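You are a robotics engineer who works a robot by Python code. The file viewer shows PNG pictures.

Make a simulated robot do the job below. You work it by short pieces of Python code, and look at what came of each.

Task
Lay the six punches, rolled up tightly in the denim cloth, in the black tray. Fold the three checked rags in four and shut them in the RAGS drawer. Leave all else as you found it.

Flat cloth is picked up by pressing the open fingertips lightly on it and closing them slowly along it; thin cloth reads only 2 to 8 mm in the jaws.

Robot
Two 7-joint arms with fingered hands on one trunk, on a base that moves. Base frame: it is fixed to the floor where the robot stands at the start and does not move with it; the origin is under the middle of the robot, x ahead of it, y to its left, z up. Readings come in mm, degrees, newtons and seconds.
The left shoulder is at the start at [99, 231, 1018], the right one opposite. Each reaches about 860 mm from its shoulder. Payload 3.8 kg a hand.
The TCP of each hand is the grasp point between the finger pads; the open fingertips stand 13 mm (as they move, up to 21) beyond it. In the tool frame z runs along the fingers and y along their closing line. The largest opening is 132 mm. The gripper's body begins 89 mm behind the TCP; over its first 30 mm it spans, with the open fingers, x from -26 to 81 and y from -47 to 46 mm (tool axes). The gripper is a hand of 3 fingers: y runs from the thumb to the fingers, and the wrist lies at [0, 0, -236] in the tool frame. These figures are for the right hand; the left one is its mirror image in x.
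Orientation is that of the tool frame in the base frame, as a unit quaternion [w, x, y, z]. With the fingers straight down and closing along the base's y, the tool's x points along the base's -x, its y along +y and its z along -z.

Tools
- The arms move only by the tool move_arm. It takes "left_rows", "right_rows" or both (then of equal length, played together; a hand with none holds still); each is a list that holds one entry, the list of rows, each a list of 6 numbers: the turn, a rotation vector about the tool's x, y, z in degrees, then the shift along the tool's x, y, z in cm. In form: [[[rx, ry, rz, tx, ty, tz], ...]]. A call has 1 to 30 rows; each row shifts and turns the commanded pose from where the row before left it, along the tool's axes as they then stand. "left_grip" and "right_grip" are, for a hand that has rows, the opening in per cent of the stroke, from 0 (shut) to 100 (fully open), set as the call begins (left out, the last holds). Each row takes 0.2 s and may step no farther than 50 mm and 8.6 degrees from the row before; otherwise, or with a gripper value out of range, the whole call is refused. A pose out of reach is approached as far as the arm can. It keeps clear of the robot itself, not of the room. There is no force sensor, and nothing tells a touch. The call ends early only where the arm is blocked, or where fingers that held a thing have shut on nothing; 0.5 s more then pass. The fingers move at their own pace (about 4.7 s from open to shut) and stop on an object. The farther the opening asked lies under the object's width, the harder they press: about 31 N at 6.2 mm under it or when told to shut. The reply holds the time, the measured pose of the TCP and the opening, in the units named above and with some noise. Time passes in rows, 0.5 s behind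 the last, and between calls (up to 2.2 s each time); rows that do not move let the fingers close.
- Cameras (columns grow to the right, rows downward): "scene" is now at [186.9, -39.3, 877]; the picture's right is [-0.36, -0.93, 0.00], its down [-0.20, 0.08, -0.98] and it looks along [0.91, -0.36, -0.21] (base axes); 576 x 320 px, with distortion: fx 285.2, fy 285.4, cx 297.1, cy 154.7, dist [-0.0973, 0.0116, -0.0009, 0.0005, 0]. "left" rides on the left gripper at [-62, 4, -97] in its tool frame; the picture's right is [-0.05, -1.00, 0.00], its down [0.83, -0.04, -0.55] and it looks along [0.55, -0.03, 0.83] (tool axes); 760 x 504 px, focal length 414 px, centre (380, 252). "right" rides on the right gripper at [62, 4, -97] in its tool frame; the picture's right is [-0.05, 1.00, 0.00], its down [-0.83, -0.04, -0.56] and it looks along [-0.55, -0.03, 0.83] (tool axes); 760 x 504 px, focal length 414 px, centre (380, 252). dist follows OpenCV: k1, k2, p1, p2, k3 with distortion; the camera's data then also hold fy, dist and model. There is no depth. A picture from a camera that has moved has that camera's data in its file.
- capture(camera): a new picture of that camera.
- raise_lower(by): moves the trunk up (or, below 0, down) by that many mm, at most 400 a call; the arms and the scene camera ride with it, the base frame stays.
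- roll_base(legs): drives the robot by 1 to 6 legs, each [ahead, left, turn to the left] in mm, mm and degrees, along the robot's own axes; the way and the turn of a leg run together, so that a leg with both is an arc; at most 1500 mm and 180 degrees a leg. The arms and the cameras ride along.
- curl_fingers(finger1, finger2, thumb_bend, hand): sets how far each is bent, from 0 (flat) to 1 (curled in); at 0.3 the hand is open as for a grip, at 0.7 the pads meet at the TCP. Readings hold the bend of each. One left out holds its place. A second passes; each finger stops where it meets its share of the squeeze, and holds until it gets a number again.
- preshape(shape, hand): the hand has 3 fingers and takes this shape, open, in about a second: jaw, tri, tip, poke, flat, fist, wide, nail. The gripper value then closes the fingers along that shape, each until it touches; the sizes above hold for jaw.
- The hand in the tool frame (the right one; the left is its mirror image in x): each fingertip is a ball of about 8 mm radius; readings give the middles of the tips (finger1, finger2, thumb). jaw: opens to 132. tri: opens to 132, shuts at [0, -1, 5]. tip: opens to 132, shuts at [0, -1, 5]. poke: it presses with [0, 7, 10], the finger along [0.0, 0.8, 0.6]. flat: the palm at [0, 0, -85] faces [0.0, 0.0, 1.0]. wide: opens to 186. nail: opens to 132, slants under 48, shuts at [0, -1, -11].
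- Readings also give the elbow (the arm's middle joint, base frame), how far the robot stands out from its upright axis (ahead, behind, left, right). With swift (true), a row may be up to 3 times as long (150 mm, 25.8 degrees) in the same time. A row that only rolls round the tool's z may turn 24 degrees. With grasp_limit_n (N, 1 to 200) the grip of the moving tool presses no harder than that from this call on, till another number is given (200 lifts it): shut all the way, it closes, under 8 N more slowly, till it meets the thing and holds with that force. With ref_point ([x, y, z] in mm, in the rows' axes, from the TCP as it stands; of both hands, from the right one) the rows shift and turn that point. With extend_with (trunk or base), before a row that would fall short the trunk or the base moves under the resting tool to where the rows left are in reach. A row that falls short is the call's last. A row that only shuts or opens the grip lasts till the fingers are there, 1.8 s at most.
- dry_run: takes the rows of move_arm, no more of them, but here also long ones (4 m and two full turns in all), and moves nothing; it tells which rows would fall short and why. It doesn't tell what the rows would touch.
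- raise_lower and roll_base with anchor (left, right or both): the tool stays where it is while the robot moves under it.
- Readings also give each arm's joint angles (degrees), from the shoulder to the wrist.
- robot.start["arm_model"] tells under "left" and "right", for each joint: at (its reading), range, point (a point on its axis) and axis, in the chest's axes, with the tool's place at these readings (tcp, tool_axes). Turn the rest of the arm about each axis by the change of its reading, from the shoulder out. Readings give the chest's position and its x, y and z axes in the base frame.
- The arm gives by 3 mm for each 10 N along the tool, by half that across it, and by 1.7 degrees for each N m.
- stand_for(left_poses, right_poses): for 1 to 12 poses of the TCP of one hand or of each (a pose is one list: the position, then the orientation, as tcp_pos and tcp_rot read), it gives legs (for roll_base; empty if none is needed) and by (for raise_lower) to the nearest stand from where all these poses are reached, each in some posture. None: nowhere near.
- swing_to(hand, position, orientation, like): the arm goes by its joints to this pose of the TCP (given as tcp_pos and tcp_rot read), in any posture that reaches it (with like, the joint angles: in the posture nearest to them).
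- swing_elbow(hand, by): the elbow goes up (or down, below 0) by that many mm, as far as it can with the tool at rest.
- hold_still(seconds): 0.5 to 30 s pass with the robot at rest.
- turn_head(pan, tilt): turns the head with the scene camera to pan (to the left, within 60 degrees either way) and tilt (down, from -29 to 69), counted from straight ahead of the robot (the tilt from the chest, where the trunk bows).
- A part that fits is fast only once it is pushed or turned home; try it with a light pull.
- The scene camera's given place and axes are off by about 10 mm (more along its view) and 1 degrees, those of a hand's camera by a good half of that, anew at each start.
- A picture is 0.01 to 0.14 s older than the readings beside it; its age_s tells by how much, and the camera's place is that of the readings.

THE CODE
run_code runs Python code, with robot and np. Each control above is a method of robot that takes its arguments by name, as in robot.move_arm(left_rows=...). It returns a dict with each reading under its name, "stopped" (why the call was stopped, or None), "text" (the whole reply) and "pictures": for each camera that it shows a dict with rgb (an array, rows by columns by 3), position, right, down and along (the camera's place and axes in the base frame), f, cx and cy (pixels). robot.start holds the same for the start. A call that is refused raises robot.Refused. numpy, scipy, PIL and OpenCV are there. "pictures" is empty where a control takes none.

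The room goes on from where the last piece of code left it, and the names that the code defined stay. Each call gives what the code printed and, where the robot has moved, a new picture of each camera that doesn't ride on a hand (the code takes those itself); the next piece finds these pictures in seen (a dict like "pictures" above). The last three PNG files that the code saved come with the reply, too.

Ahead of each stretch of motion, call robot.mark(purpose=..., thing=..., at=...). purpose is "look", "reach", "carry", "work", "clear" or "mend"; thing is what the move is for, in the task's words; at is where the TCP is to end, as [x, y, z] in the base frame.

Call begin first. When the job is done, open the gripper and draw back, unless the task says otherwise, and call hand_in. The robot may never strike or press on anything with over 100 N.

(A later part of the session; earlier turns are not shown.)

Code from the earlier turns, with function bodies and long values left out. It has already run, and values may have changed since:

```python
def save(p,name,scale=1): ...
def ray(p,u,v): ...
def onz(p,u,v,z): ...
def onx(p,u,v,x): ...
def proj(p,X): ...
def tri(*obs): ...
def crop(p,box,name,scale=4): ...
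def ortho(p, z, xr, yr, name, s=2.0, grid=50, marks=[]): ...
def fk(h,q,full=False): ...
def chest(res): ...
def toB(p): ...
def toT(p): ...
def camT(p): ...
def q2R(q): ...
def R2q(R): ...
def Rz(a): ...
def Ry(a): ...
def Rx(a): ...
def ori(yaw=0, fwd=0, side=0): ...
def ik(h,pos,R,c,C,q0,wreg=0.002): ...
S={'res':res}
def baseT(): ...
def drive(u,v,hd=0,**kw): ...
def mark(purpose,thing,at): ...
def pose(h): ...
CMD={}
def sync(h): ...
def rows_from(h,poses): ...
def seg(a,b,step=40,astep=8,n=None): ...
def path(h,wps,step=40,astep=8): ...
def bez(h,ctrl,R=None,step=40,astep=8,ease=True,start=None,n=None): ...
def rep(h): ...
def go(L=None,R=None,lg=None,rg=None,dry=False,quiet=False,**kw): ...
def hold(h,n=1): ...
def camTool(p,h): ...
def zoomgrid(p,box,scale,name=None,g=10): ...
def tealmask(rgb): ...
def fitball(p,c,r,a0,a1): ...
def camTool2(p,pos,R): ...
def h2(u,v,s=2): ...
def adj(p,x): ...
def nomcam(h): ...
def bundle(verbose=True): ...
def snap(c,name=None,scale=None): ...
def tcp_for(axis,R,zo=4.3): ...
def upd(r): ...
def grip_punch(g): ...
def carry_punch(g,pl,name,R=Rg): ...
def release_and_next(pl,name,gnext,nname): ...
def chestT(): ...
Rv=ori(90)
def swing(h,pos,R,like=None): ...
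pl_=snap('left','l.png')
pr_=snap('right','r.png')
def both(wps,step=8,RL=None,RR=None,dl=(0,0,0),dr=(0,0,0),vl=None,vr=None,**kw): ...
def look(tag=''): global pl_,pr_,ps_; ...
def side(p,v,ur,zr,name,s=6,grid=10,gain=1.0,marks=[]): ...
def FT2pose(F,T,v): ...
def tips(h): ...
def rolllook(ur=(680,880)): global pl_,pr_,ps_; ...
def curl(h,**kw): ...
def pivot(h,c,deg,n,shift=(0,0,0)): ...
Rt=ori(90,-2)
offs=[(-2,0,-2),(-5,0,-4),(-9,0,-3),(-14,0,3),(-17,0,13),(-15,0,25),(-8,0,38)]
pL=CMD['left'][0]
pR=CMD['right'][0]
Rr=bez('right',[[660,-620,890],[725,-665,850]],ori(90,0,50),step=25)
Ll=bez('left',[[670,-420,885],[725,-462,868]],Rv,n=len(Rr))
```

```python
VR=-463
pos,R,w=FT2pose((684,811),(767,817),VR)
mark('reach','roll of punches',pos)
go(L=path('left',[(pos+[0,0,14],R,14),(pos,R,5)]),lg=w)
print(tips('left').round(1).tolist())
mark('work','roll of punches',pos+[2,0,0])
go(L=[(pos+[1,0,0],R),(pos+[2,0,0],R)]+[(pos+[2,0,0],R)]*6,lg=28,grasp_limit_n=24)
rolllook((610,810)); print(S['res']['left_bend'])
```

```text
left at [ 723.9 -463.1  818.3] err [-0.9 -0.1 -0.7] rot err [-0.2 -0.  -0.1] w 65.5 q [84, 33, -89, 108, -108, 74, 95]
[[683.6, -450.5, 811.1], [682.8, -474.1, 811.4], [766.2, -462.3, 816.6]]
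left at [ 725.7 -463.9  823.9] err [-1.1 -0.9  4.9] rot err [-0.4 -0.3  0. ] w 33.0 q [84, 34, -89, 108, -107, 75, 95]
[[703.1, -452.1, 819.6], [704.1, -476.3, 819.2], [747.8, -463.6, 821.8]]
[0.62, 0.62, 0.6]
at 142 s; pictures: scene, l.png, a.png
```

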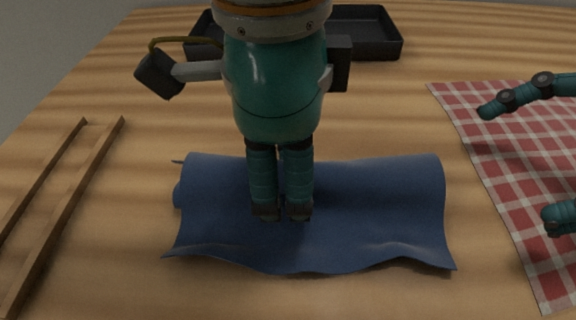

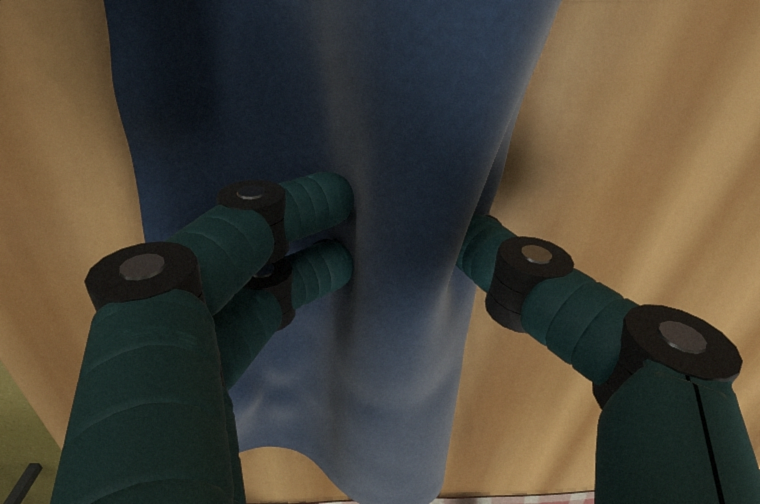

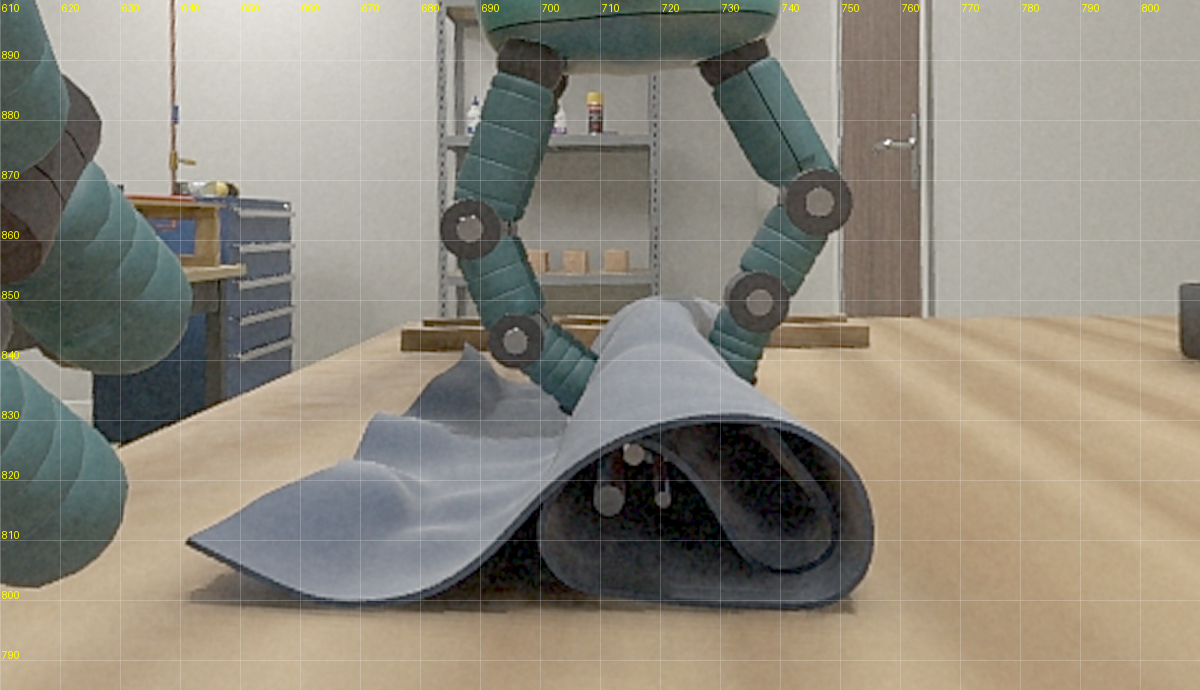

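```python
p0,Rl0=CMD['left']
mark('work','roll of punches',p0+[0,0,30])
go(L=path('left',[(p0+[0,0,30],None,6)]))
rolllook((610,810)); print(S['res']['left_bend'])
```

```text
left at [ 726.1 -462.8  849.1] err [-0.7  0.2  0.1] rot err [-0.2 -0.2 -0.1] w 13.3 q [86, 35, -87, 110, -104, 77, 95]
[[713.6, -450.3, 843.1], [713.9, -474.9, 843.7], [739.4, -463.1, 846.7]]
[0.68, 0.67, 0.66]
at 144 s; pictures: scene, l.png, a.png
```

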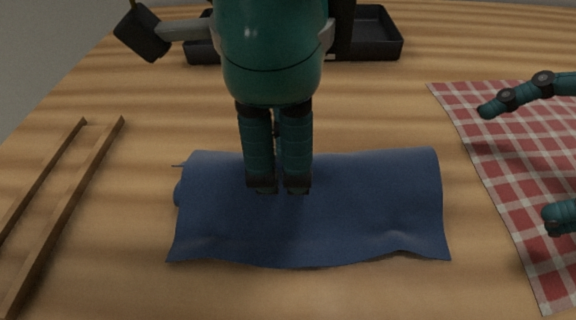

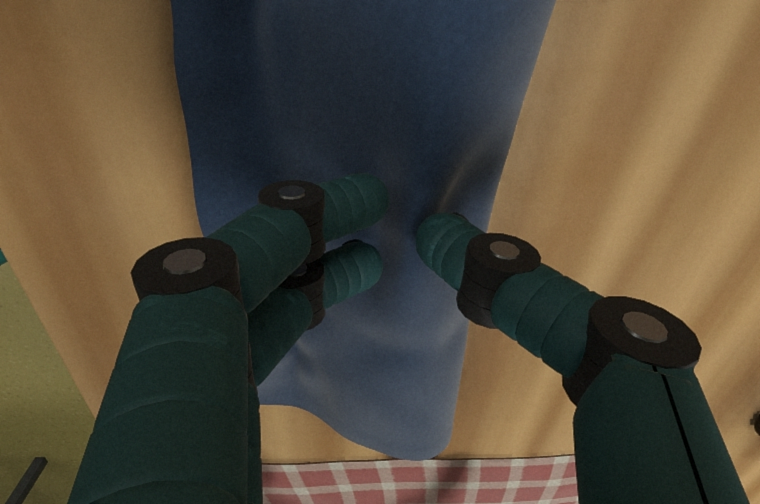

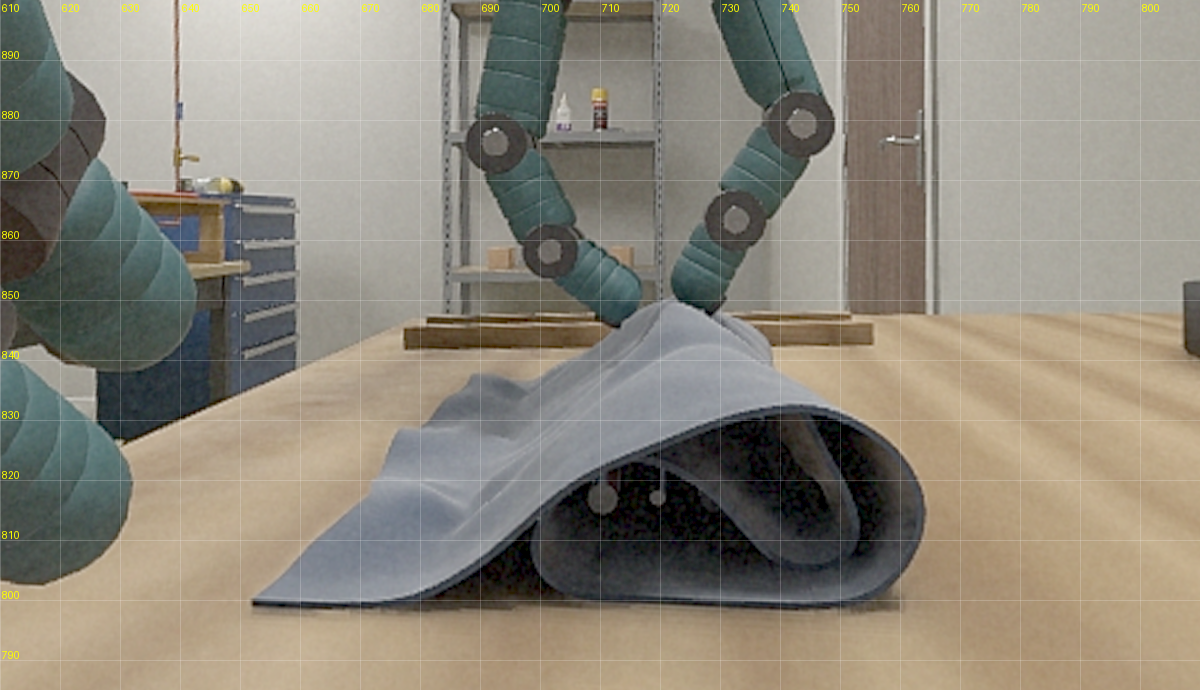

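```python
VR=-475
mark('mend','denim cloth',[645,VR,815])
go(L=bez('left',[[715,-466,866],[668,VR,860],[668,VR,824]],Rv,step=14)+[(np.array([668,VR,818.]),Rv),(np.array([668,VR,814.]),Rv)],lg=0,grasp_limit_n=12)
print(tips('left').round(1).tolist())
pr_=snap('right'); side(pr_,-597,(610,810),(785,900),'b.png',6,10,1.8)
go(L=path('left',[([644,VR,814],None,5)]))
rolllook((610,810))
```

```text
left at [ 666.8 -475.7  815.1] err [-1.2 -0.7  1.1] rot err [-0.3 -0.2 -0. ] w 0.0 q [83, 31, -90, 114, -108, 76, 103]
[[664.7, -463.4, 810.6], [664.1, -487.5, 809.9], [669.5, -475.1, 811.9]]
left at [ 643.8 -475.6  814.9] err [-0.2 -0.6  0.9] rot err [-0.3 -0.2 -0. ] w 0.0 q [82, 30, -90, 118, -110, 77, 108]
[[642.5, -463.7, 810.3], [641.1, -487.5, 809.7], [646.5, -475.0, 811.7]]
at 148 s; pictures: scene, b.png, l.png, a.png
```

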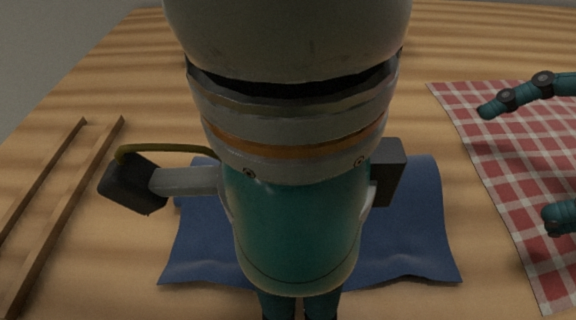

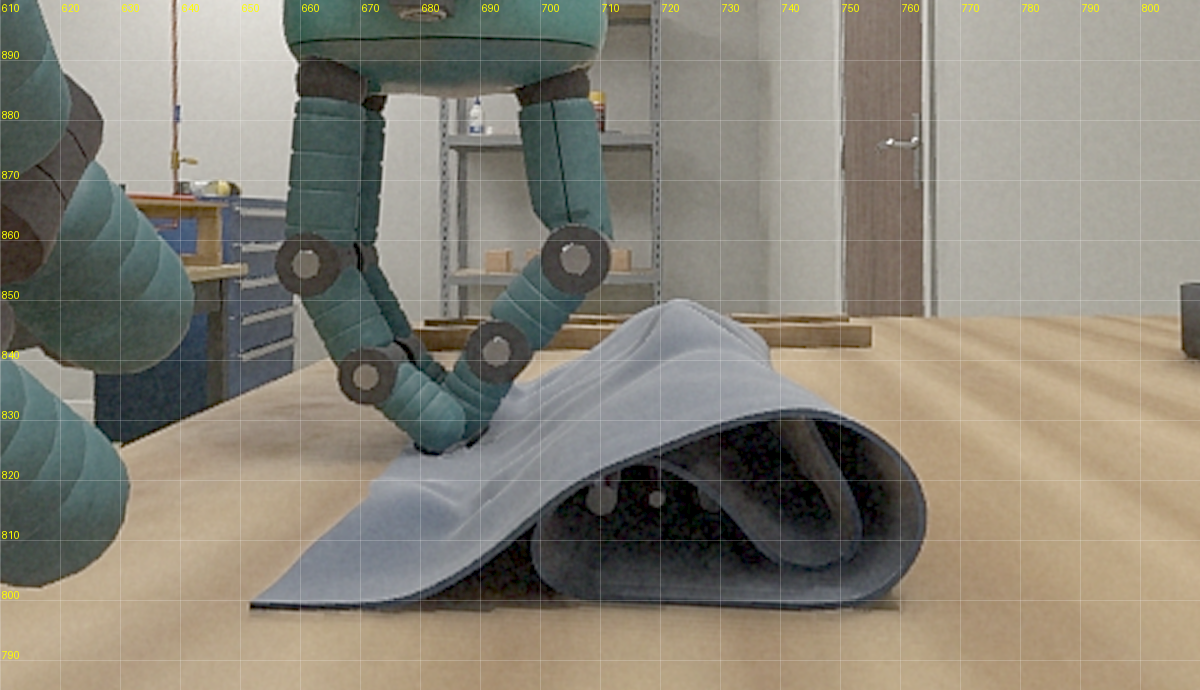

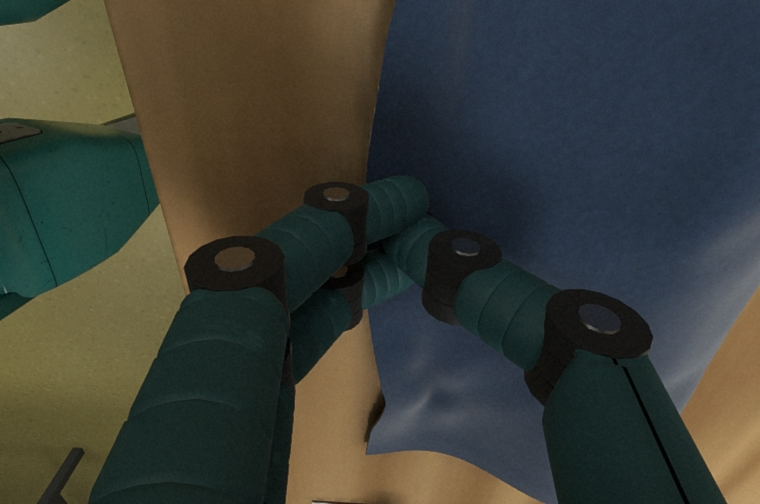

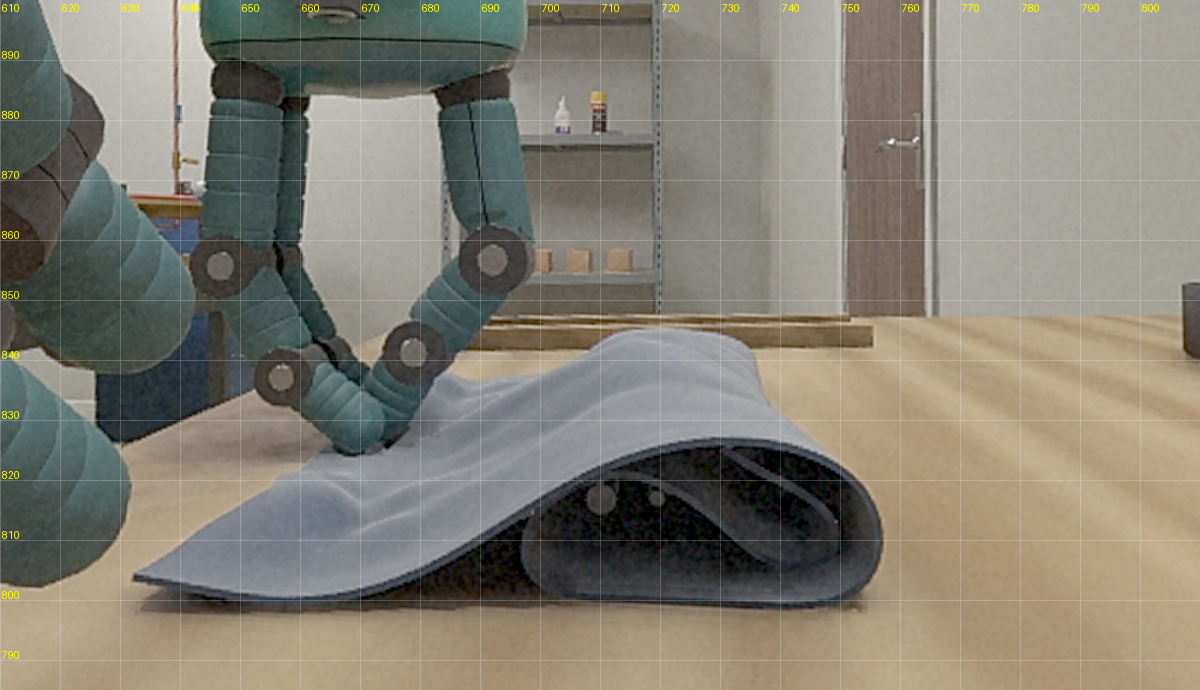

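```python
go(L=path('left',[([631,VR,813],None,4)]))
rolllook((600,800))
```

```text
left at [ 631.3 -475.8  814.6] err [ 0.3 -0.8  1.6] rot err [-0.3 -0.3 -0. ] w 0.0 q [83, 30, -91, 120, -110, 77, 110]
[[630.1, -463.8, 810.0], [628.9, -488.3, 810.9], [634.0, -475.2, 811.4]]
at 149 s; pictures: scene, l.png, a.png
```

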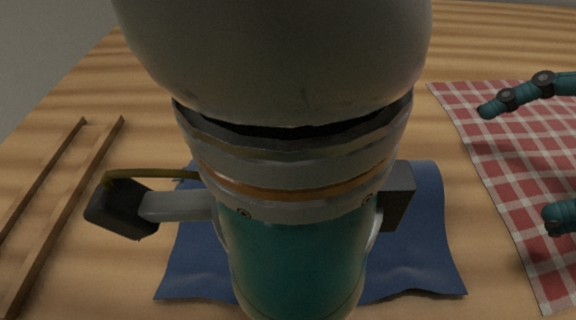

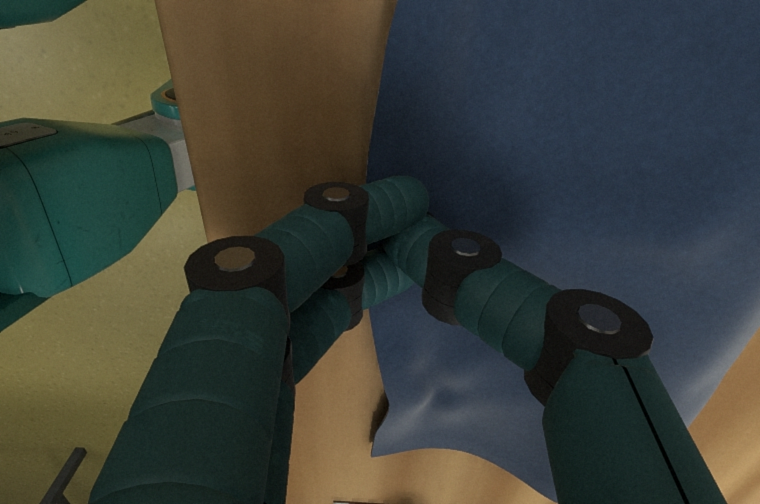

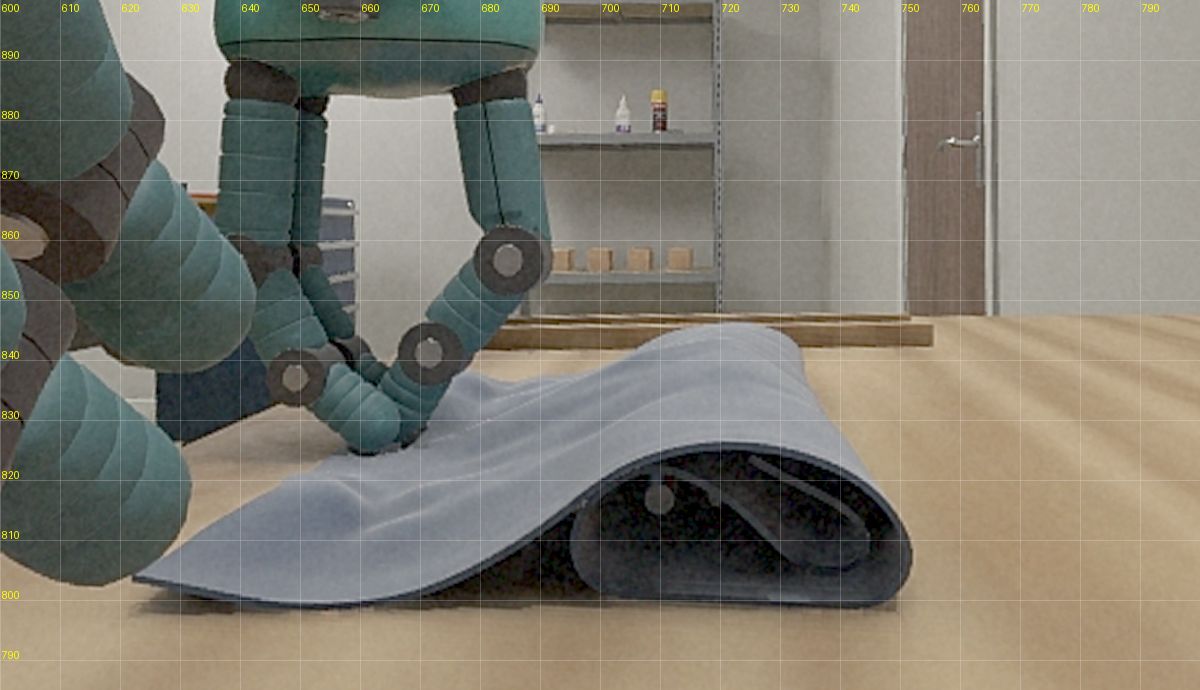

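```python
R3=ori(90,2)
aL=np.array([727,-381,817.]);aR=np.array([723.5,-584,817.])
mark('reach','roll of punches',aL)
Ll=bez('left',[[631,VR,850],[690,-400,875],aL+[0,0,45]],R3,step=14)
Rr=bez('right',[[724,-640,880],aR+[0,0,45]],R3,n=len(Ll))
go(L=Ll,R=Rr,lg=64,rg=64,grasp_limit_n=30)
look()
print('L',[onz(pl_,*uv,815) for uv in [(330,100)]])
```

```text
left at [ 726.5 -381.   861.9] err [-0.5  0.  -0.1] rot err [ 0.1  0.1 -0. ] w 63.7 q [85, 50, -88, 119, -102, 74, 89]
right at [ 723.7 -583.8  862. ] err [0.2 0.2 0. ] rot err [-0.3 -0.  -0.1] w 64.0 q [91, 49, -94, 119, -100, 70, 90]
L [array([ 702.3, -352.6,  815. ])]
at 152 s; pictures: scene, l.png, r.png, s.png
```

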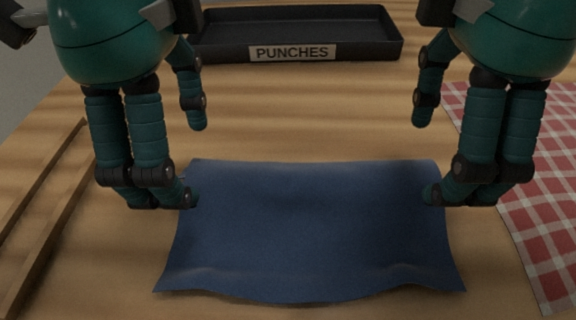

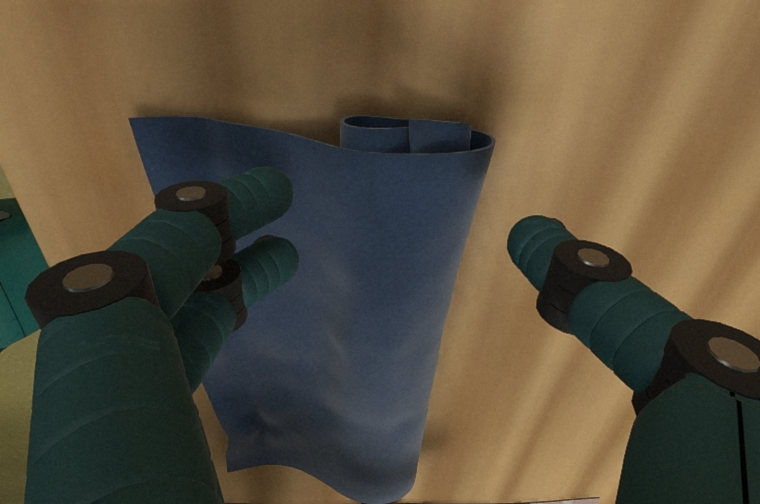

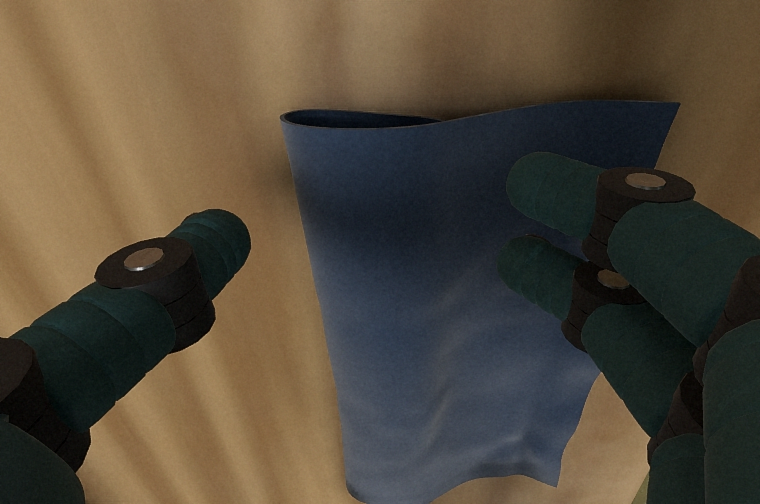

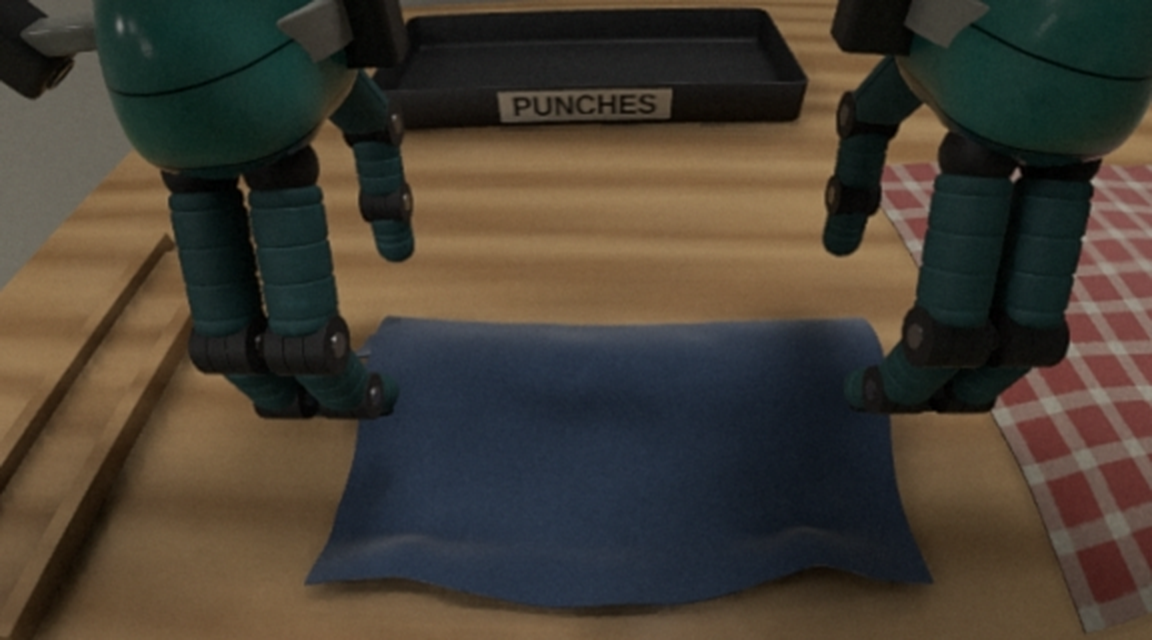

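```python
print('L',[onz(pl_,*a) for a in [(341,125,810),(494,143,810),(410,153,826),(280,133,808),(409,120,826),(470,124,818),(430,430,810),(455,300,810)]])
print('R',[onz(pr_,*a) for a in [(279,118,810),(360,128,826),(490,110,808),(680,102,804),(310,280,810),(340,420,810)]])
```

```text
L [array([ 705.9, -362.5,  810. ]), array([ 764.1, -366.8,  810. ]), array([ 730.4, -366.3,  826. ]), array([ 682.9, -367.1,  808. ]), array([ 729. , -355.1,  826. ]), array([ 751.6, -357.8,  818. ]), array([ 761.6, -550.7,  810. ]), array([ 761.1, -444.8,  810. ])]
R [array([ 756.7, -603.8,  810. ]), array([ 728., -604.,  826.]), array([ 686.6, -602.8,  808. ]), array([ 624.3, -601.7,  804. ]), array([ 756.2, -536.1,  810. ]), array([ 753.8, -440. ,  810. ])]
at 152 s; pictures: none, as the robot has not moved
```

```python
aL=np.array([733.5,-383,817.]);aR=np.array([727,-585,817.])
mark('reach','roll of punches',aL)
go(L=path('left',[(aL+[0,0,22],None,12),(aL,None,6)]),R=path('right',[(aR+[0,0,22],None,12),(aR,None,6)]),quiet=True)
go(L=hold('left',11),R=hold('right',11),lg=0,rg=0,grasp_limit_n=30)
print(S['res']['left_fingertips'],S['res']['right_fingertips'])
look()
```

```text
left at [ 732.6 -384.4  817.9] err [-0.9 -1.4  0.9] rot err [-0.  -0.1 -0.2] w 0.0 q [81, 46, -90, 114, -107, 72, 87]
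right at [ 726.5 -584.   817.7] err [-0.5  1.   0.7] rot err [-0.  -0.1  0.1] w 0.0 q [86, 47, -96, 116, -105, 67, 90]
[[-11.8, 8.6, 6.4], [12.1, 8.5, 4.7], [0.9, -8.2, 4.6]] [[12.2, 2.2, 3.3], [-12.1, 11.2, 6.0], [-0.1, -6.4, 4.3]]
at 159 s; pictures: scene, l.png, r.png, s.png
```

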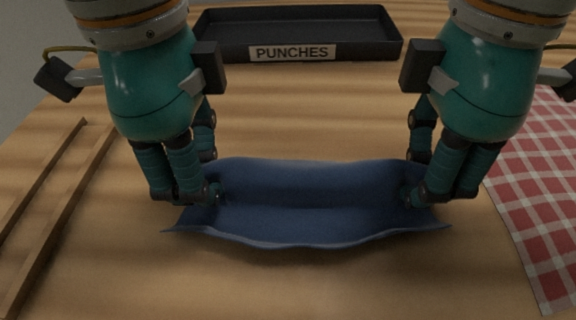

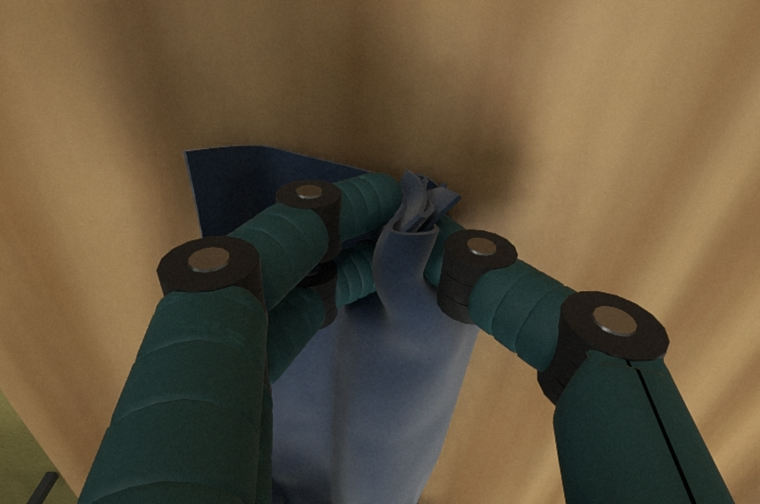

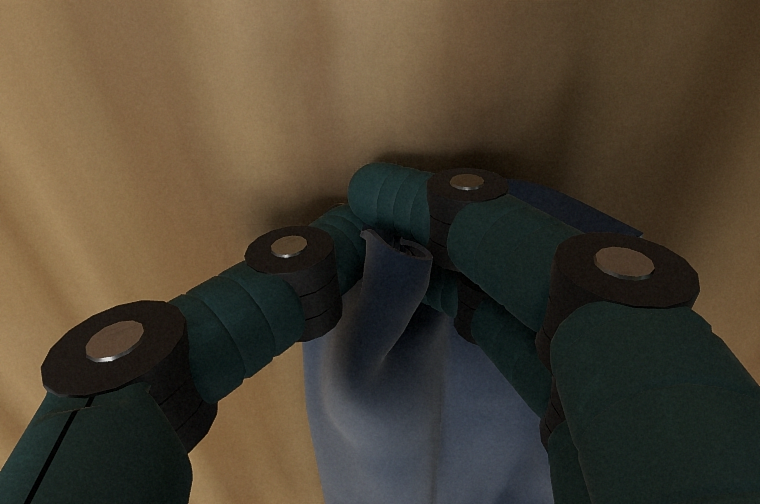

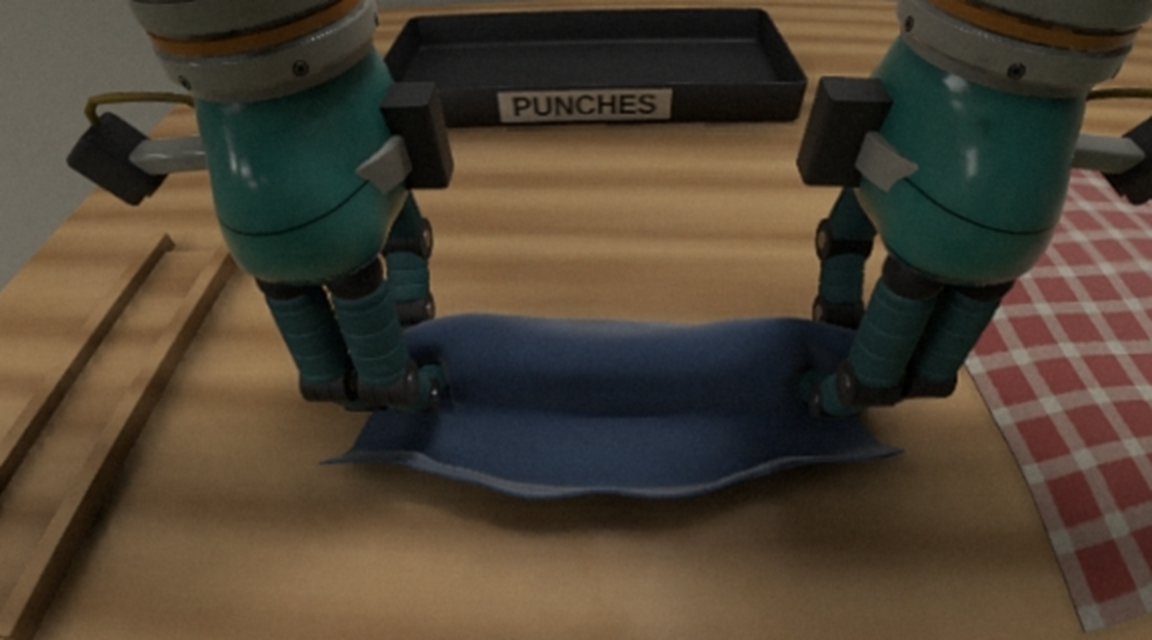

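```python
mark('work','roll of punches',aL+[0,0,25])
go(L=path('left',[(aL+[0,-2,25],None,5)]),R=path('right',[(aR+[0,2,25],None,5)]))
print(S['res']['left_fingertips'],S['res']['right_fingertips'])
look()
```

```text
left at [ 732.6 -385.1  840.8] err [-0.9 -0.1 -1.2] rot err [ 0.2 -0.  -0.1] w 0.0 q [83, 48, -88, 116, -104, 74, 88]
right at [ 726.1 -583.2  841.5] err [-0.9 -0.2 -0.5] rot err [-0.2 -0.1 -0. ] w 0.0 q [88, 48, -94, 117, -103, 69, 90]
[[-11.8, 8.6, 6.4], [13.0, 8.0, 4.8], [0.9, -8.2, 4.6]] [[12.2, 2.2, 3.3], [-12.5, 9.0, 5.9], [0.4, -4.4, 3.4]]
at 161 s; pictures: scene, l.png, r.png, s.png
```

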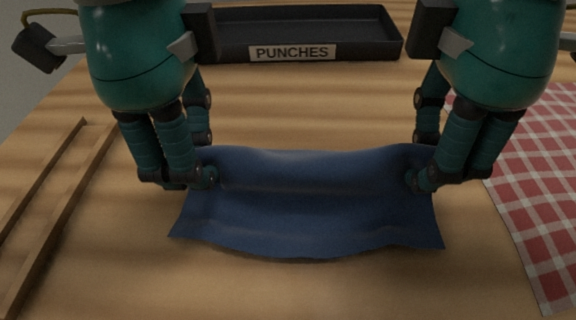

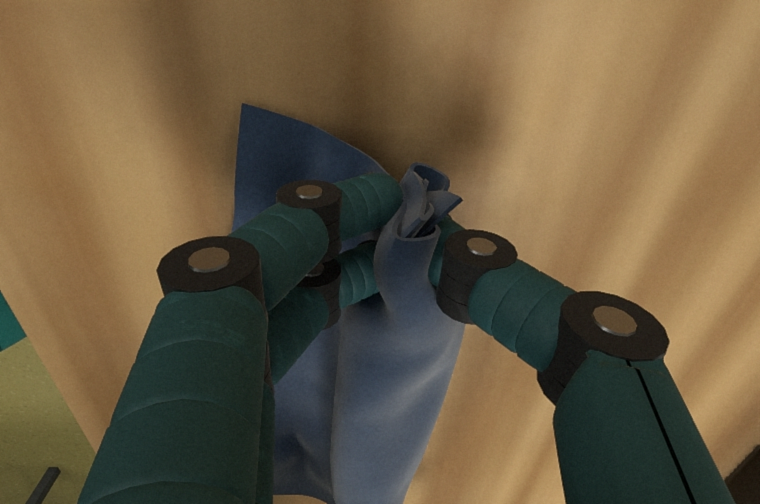

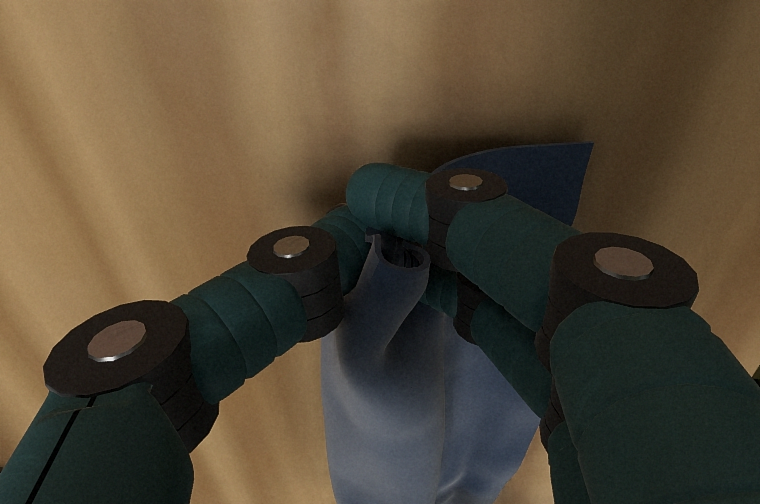

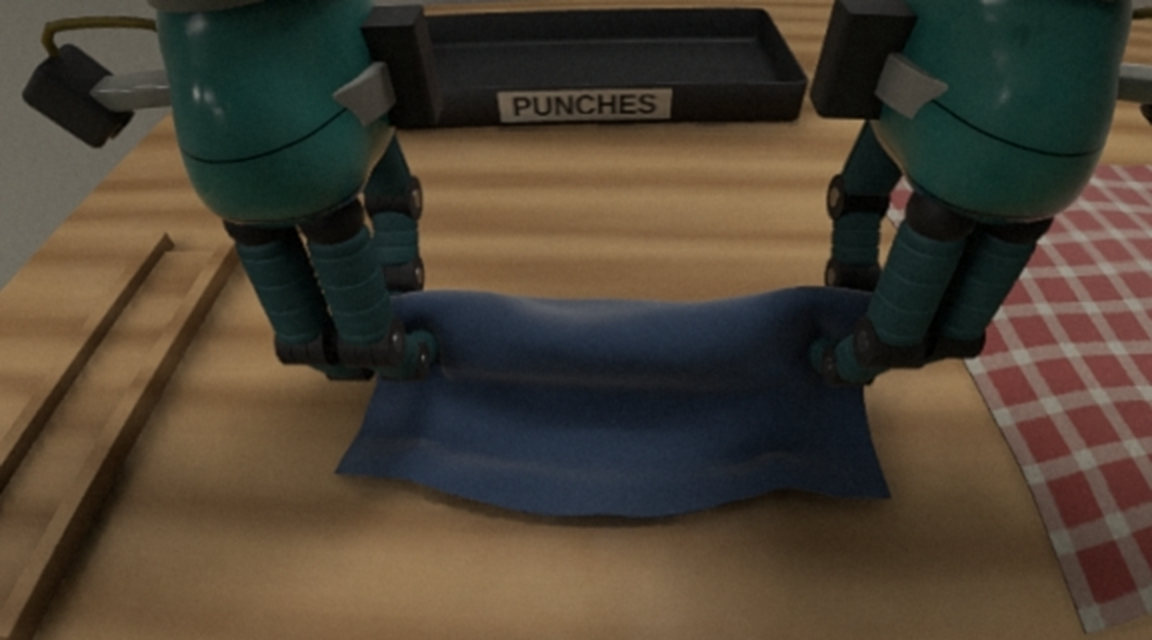

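```python
mark('work','roll of punches',aL+[45,0,68])
go(L=bez('left',[aL+[8,-2,55],aL+[45,-2,68]],step=14),R=bez('right',[aR+[8,2,55],aR+[45,2,68]],step=14))
print(S['res']['left_fingertips'],S['res']['right_fingertips'])
look()
```

```text
left at [ 776.7 -385.6  885.2] err [-1.8 -0.6  0.2] rot err [ 0.1  0.1 -0.1] w 0.0 q [88, 48, -85, 109, -96, 76, 80]
right at [ 771.7 -583.4  884.7] err [-0.3 -0.4 -0.3] rot err [-0.2  0.  -0. ] w 0.0 q [93, 49, -92, 110, -94, 71, 81]
[[-11.8, 8.6, 6.4], [13.0, 8.0, 4.8], [0.9, -8.2, 4.6]] [[12.2, 2.2, 3.3], [-12.5, 9.0, 5.9], [0.4, -4.4, 3.4]]
at 163 s; pictures: scene, l.png, r.png, s.png
```

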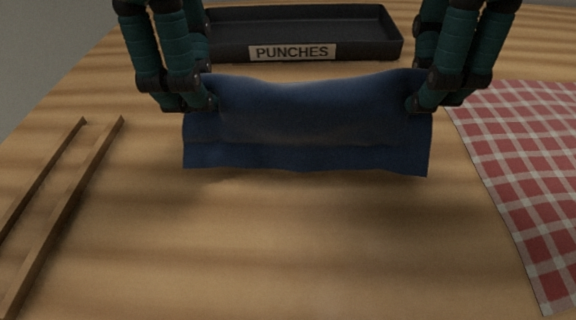

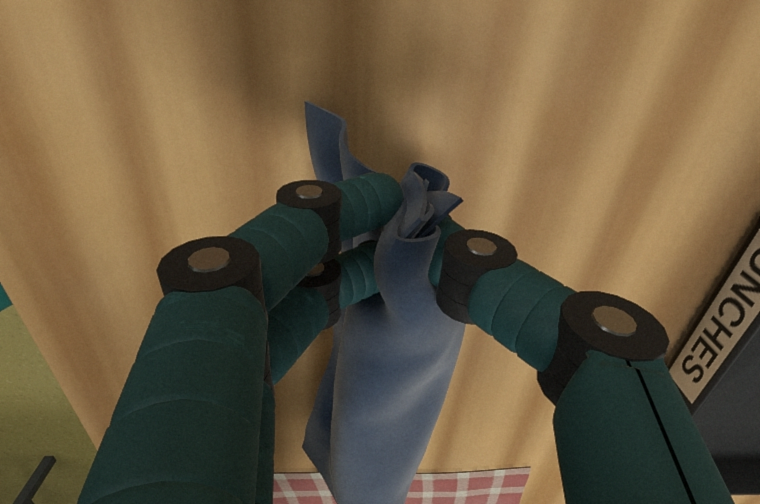

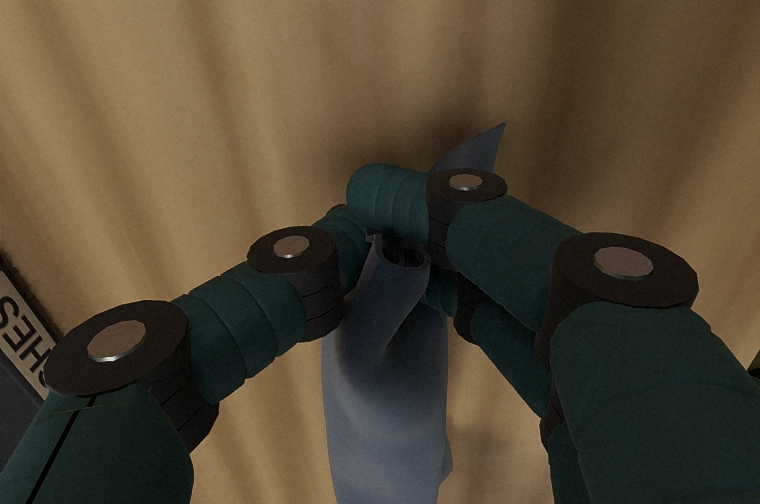

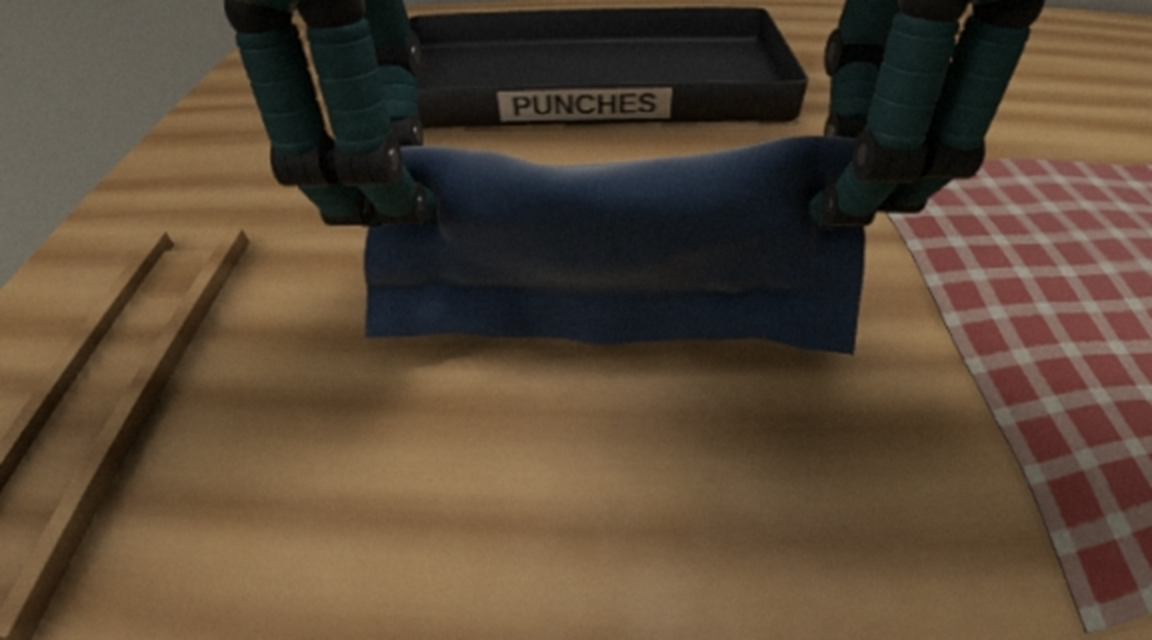

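```python
print(tri((pl_,305,101),(ps_,*h2(367,337))),tri((pr_,503,123),(ps_,*h2(854,353))),tri((pl_,303,447),(pr_,503,123)))
print(onx(ps_,*h2(600,343),745),onx(ps_,*h2(600,167),778))
print('width',onz(pl_,335,380,875),onz(pl_,447,380,875),onz(pr_,322,400,875),onz(pr_,446,400,875),onz(pl_,329,470,875),onz(pl_,415,470,875))
c,C=chestT()
for h,v in (('left',-385),('right',-583)):
    for u,f in ((780,-45),(700,-45),(700,-55),(760,-55)):
        q,e=ik(h,[u,v,830],ori(90,f),c,C,np.array(S['res'][h+'_joint angles'])); print(h,u,f,q.round(),round(e,1))
```

```text
(array([ 741.6, -362.7,  819.1]), [0.0, 0.0]) (array([ 727.4, -594.9,  820.6]), [0.0, 0.0]) (array([ 728.3, -595. ,  821.1]), [0.8, 0.8])
[ 745.  -476.6  808.9] [ 778.  -477.8  888.6]
width [ 755.9 -458.2  875. ] [ 801.7 -457.4  875. ] [ 795.1 -512.1  875. ] [ 749.9 -512.1  875. ] [ 752.3 -525.5  875. ] [ 795.2 -525.5  875. ]
left 780 -45 [ 78.  19. -76.  38. -72. 110.  36.] 0.0
left 700 -45 [ 74.  33. -80.  73. -66.  99.  54.] 0.0
left 700 -55 [ 72.  26. -78.  59. -63. 109.  48.] 0.0
left 760 -55 [  85.    8. -123.   19.  -28.  113.   21.] 1.0
right 780 -45 [ 79.  19. -81.  38. -68. 109.  35.] 0.0
right 700 -45 [ 77.  33. -85.  73. -62.  96.  52.] 0.0
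right 700 -55 [ 74.  27. -83.  59. -60. 107.  47.] 0.0
right 760 -55 [  85.    8. -123.   19.  -28.  113.   21.] 0.9
at 163 s; pictures: none, as the robot has not moved
```

```python
mark('work','roll of punches',[712,-385,838])
both([(786,880,20),(770,868,22),(745,856,20),(722,845,10),(706,837,0)],step=12,dr=(-6.5,0,0),vl=-385,vr=-583)
print(S['res']['left_fingertips'],S['res']['right_fingertips'])
look()
```

```text
left at [ 704.9 -385.4  837.2] err [-1.1 -0.4  0.2] rot err [ 0.   0.  -0.2] w 0.0 q [83, 48, -89, 120, -104, 74, 91]
right at [ 699.  -583.2  836.8] err [-0.5 -0.2 -0.2] rot err [-0.   0.2  0.1] w 0.0 q [88, 48, -96, 121, -102, 68, 93]
[[-11.8, 7.8, 5.6], [13.0, 8.0, 4.8], [0.9, -8.2, 4.6]] [[12.0, 1.5, 3.3], [-11.9, 10.8, 5.9], [0.2, -4.5, 3.0]]
at 166 s; pictures: scene, l.png, r.png, s.png
```

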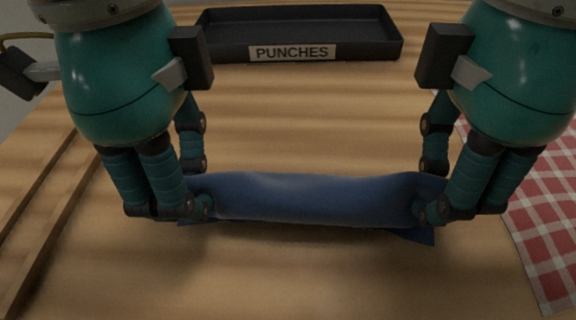

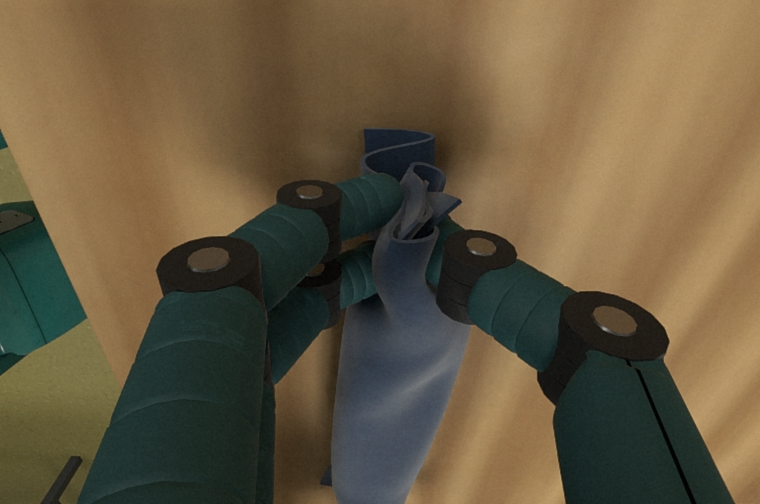

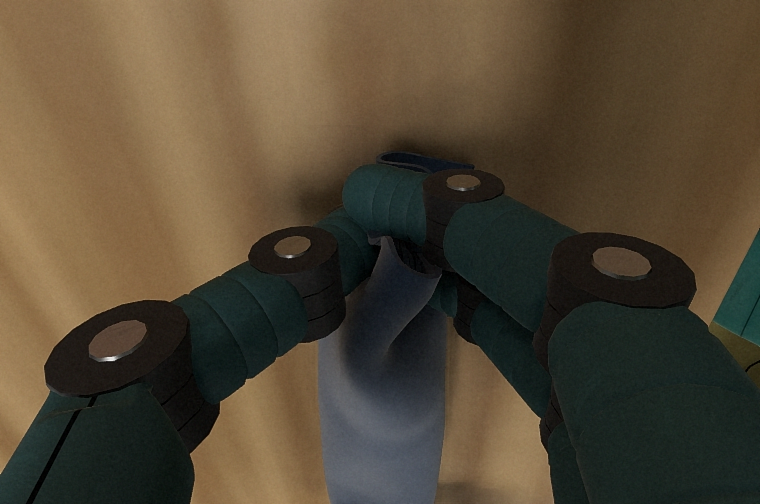

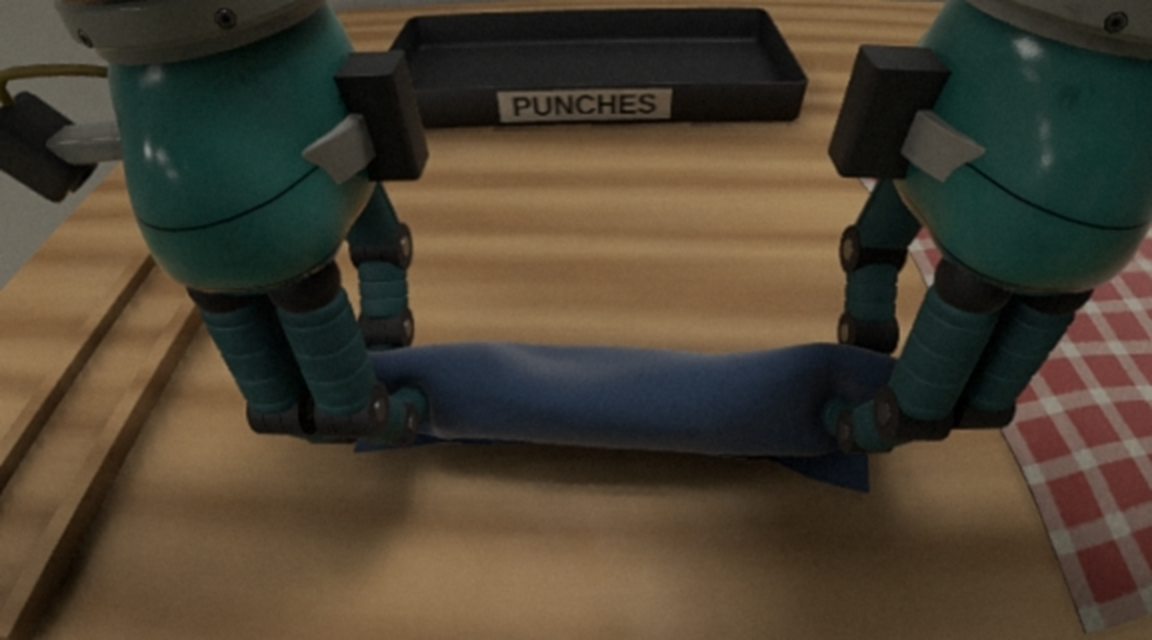

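```python
mark('work','roll of punches',[660,-385,831])
both([(698,833),(688,831),(662,831)],step=7,dr=(-6.5,0,0),vl=-385,vr=-583)
print(S['res']['left_fingertips'],S['res']['right_fingertips'])
look()
```

```text
left at [ 660.9 -385.1  831.2] err [-1.1 -0.1  0.2] rot err [ 0.1 -0.1 -0.2] w 0.0 q [82, 48, -91, 127, -109, 74, 99]
right at [ 654.9 -583.2  830.6] err [-0.6 -0.2 -0.4] rot err [-0.1 -0.1  0.2] w 0.0 q [87, 48, -97, 128, -108, 69, 102]
[[-12.3, 8.6, 4.9], [13.0, 8.0, 4.8], [0.9, -8.2, 4.6]] [[12.0, 1.5, 3.3], [-11.9, 10.8, 5.9], [0.2, -4.5, 3.0]]
at 168 s; pictures: scene, l.png, r.png, s.png
```

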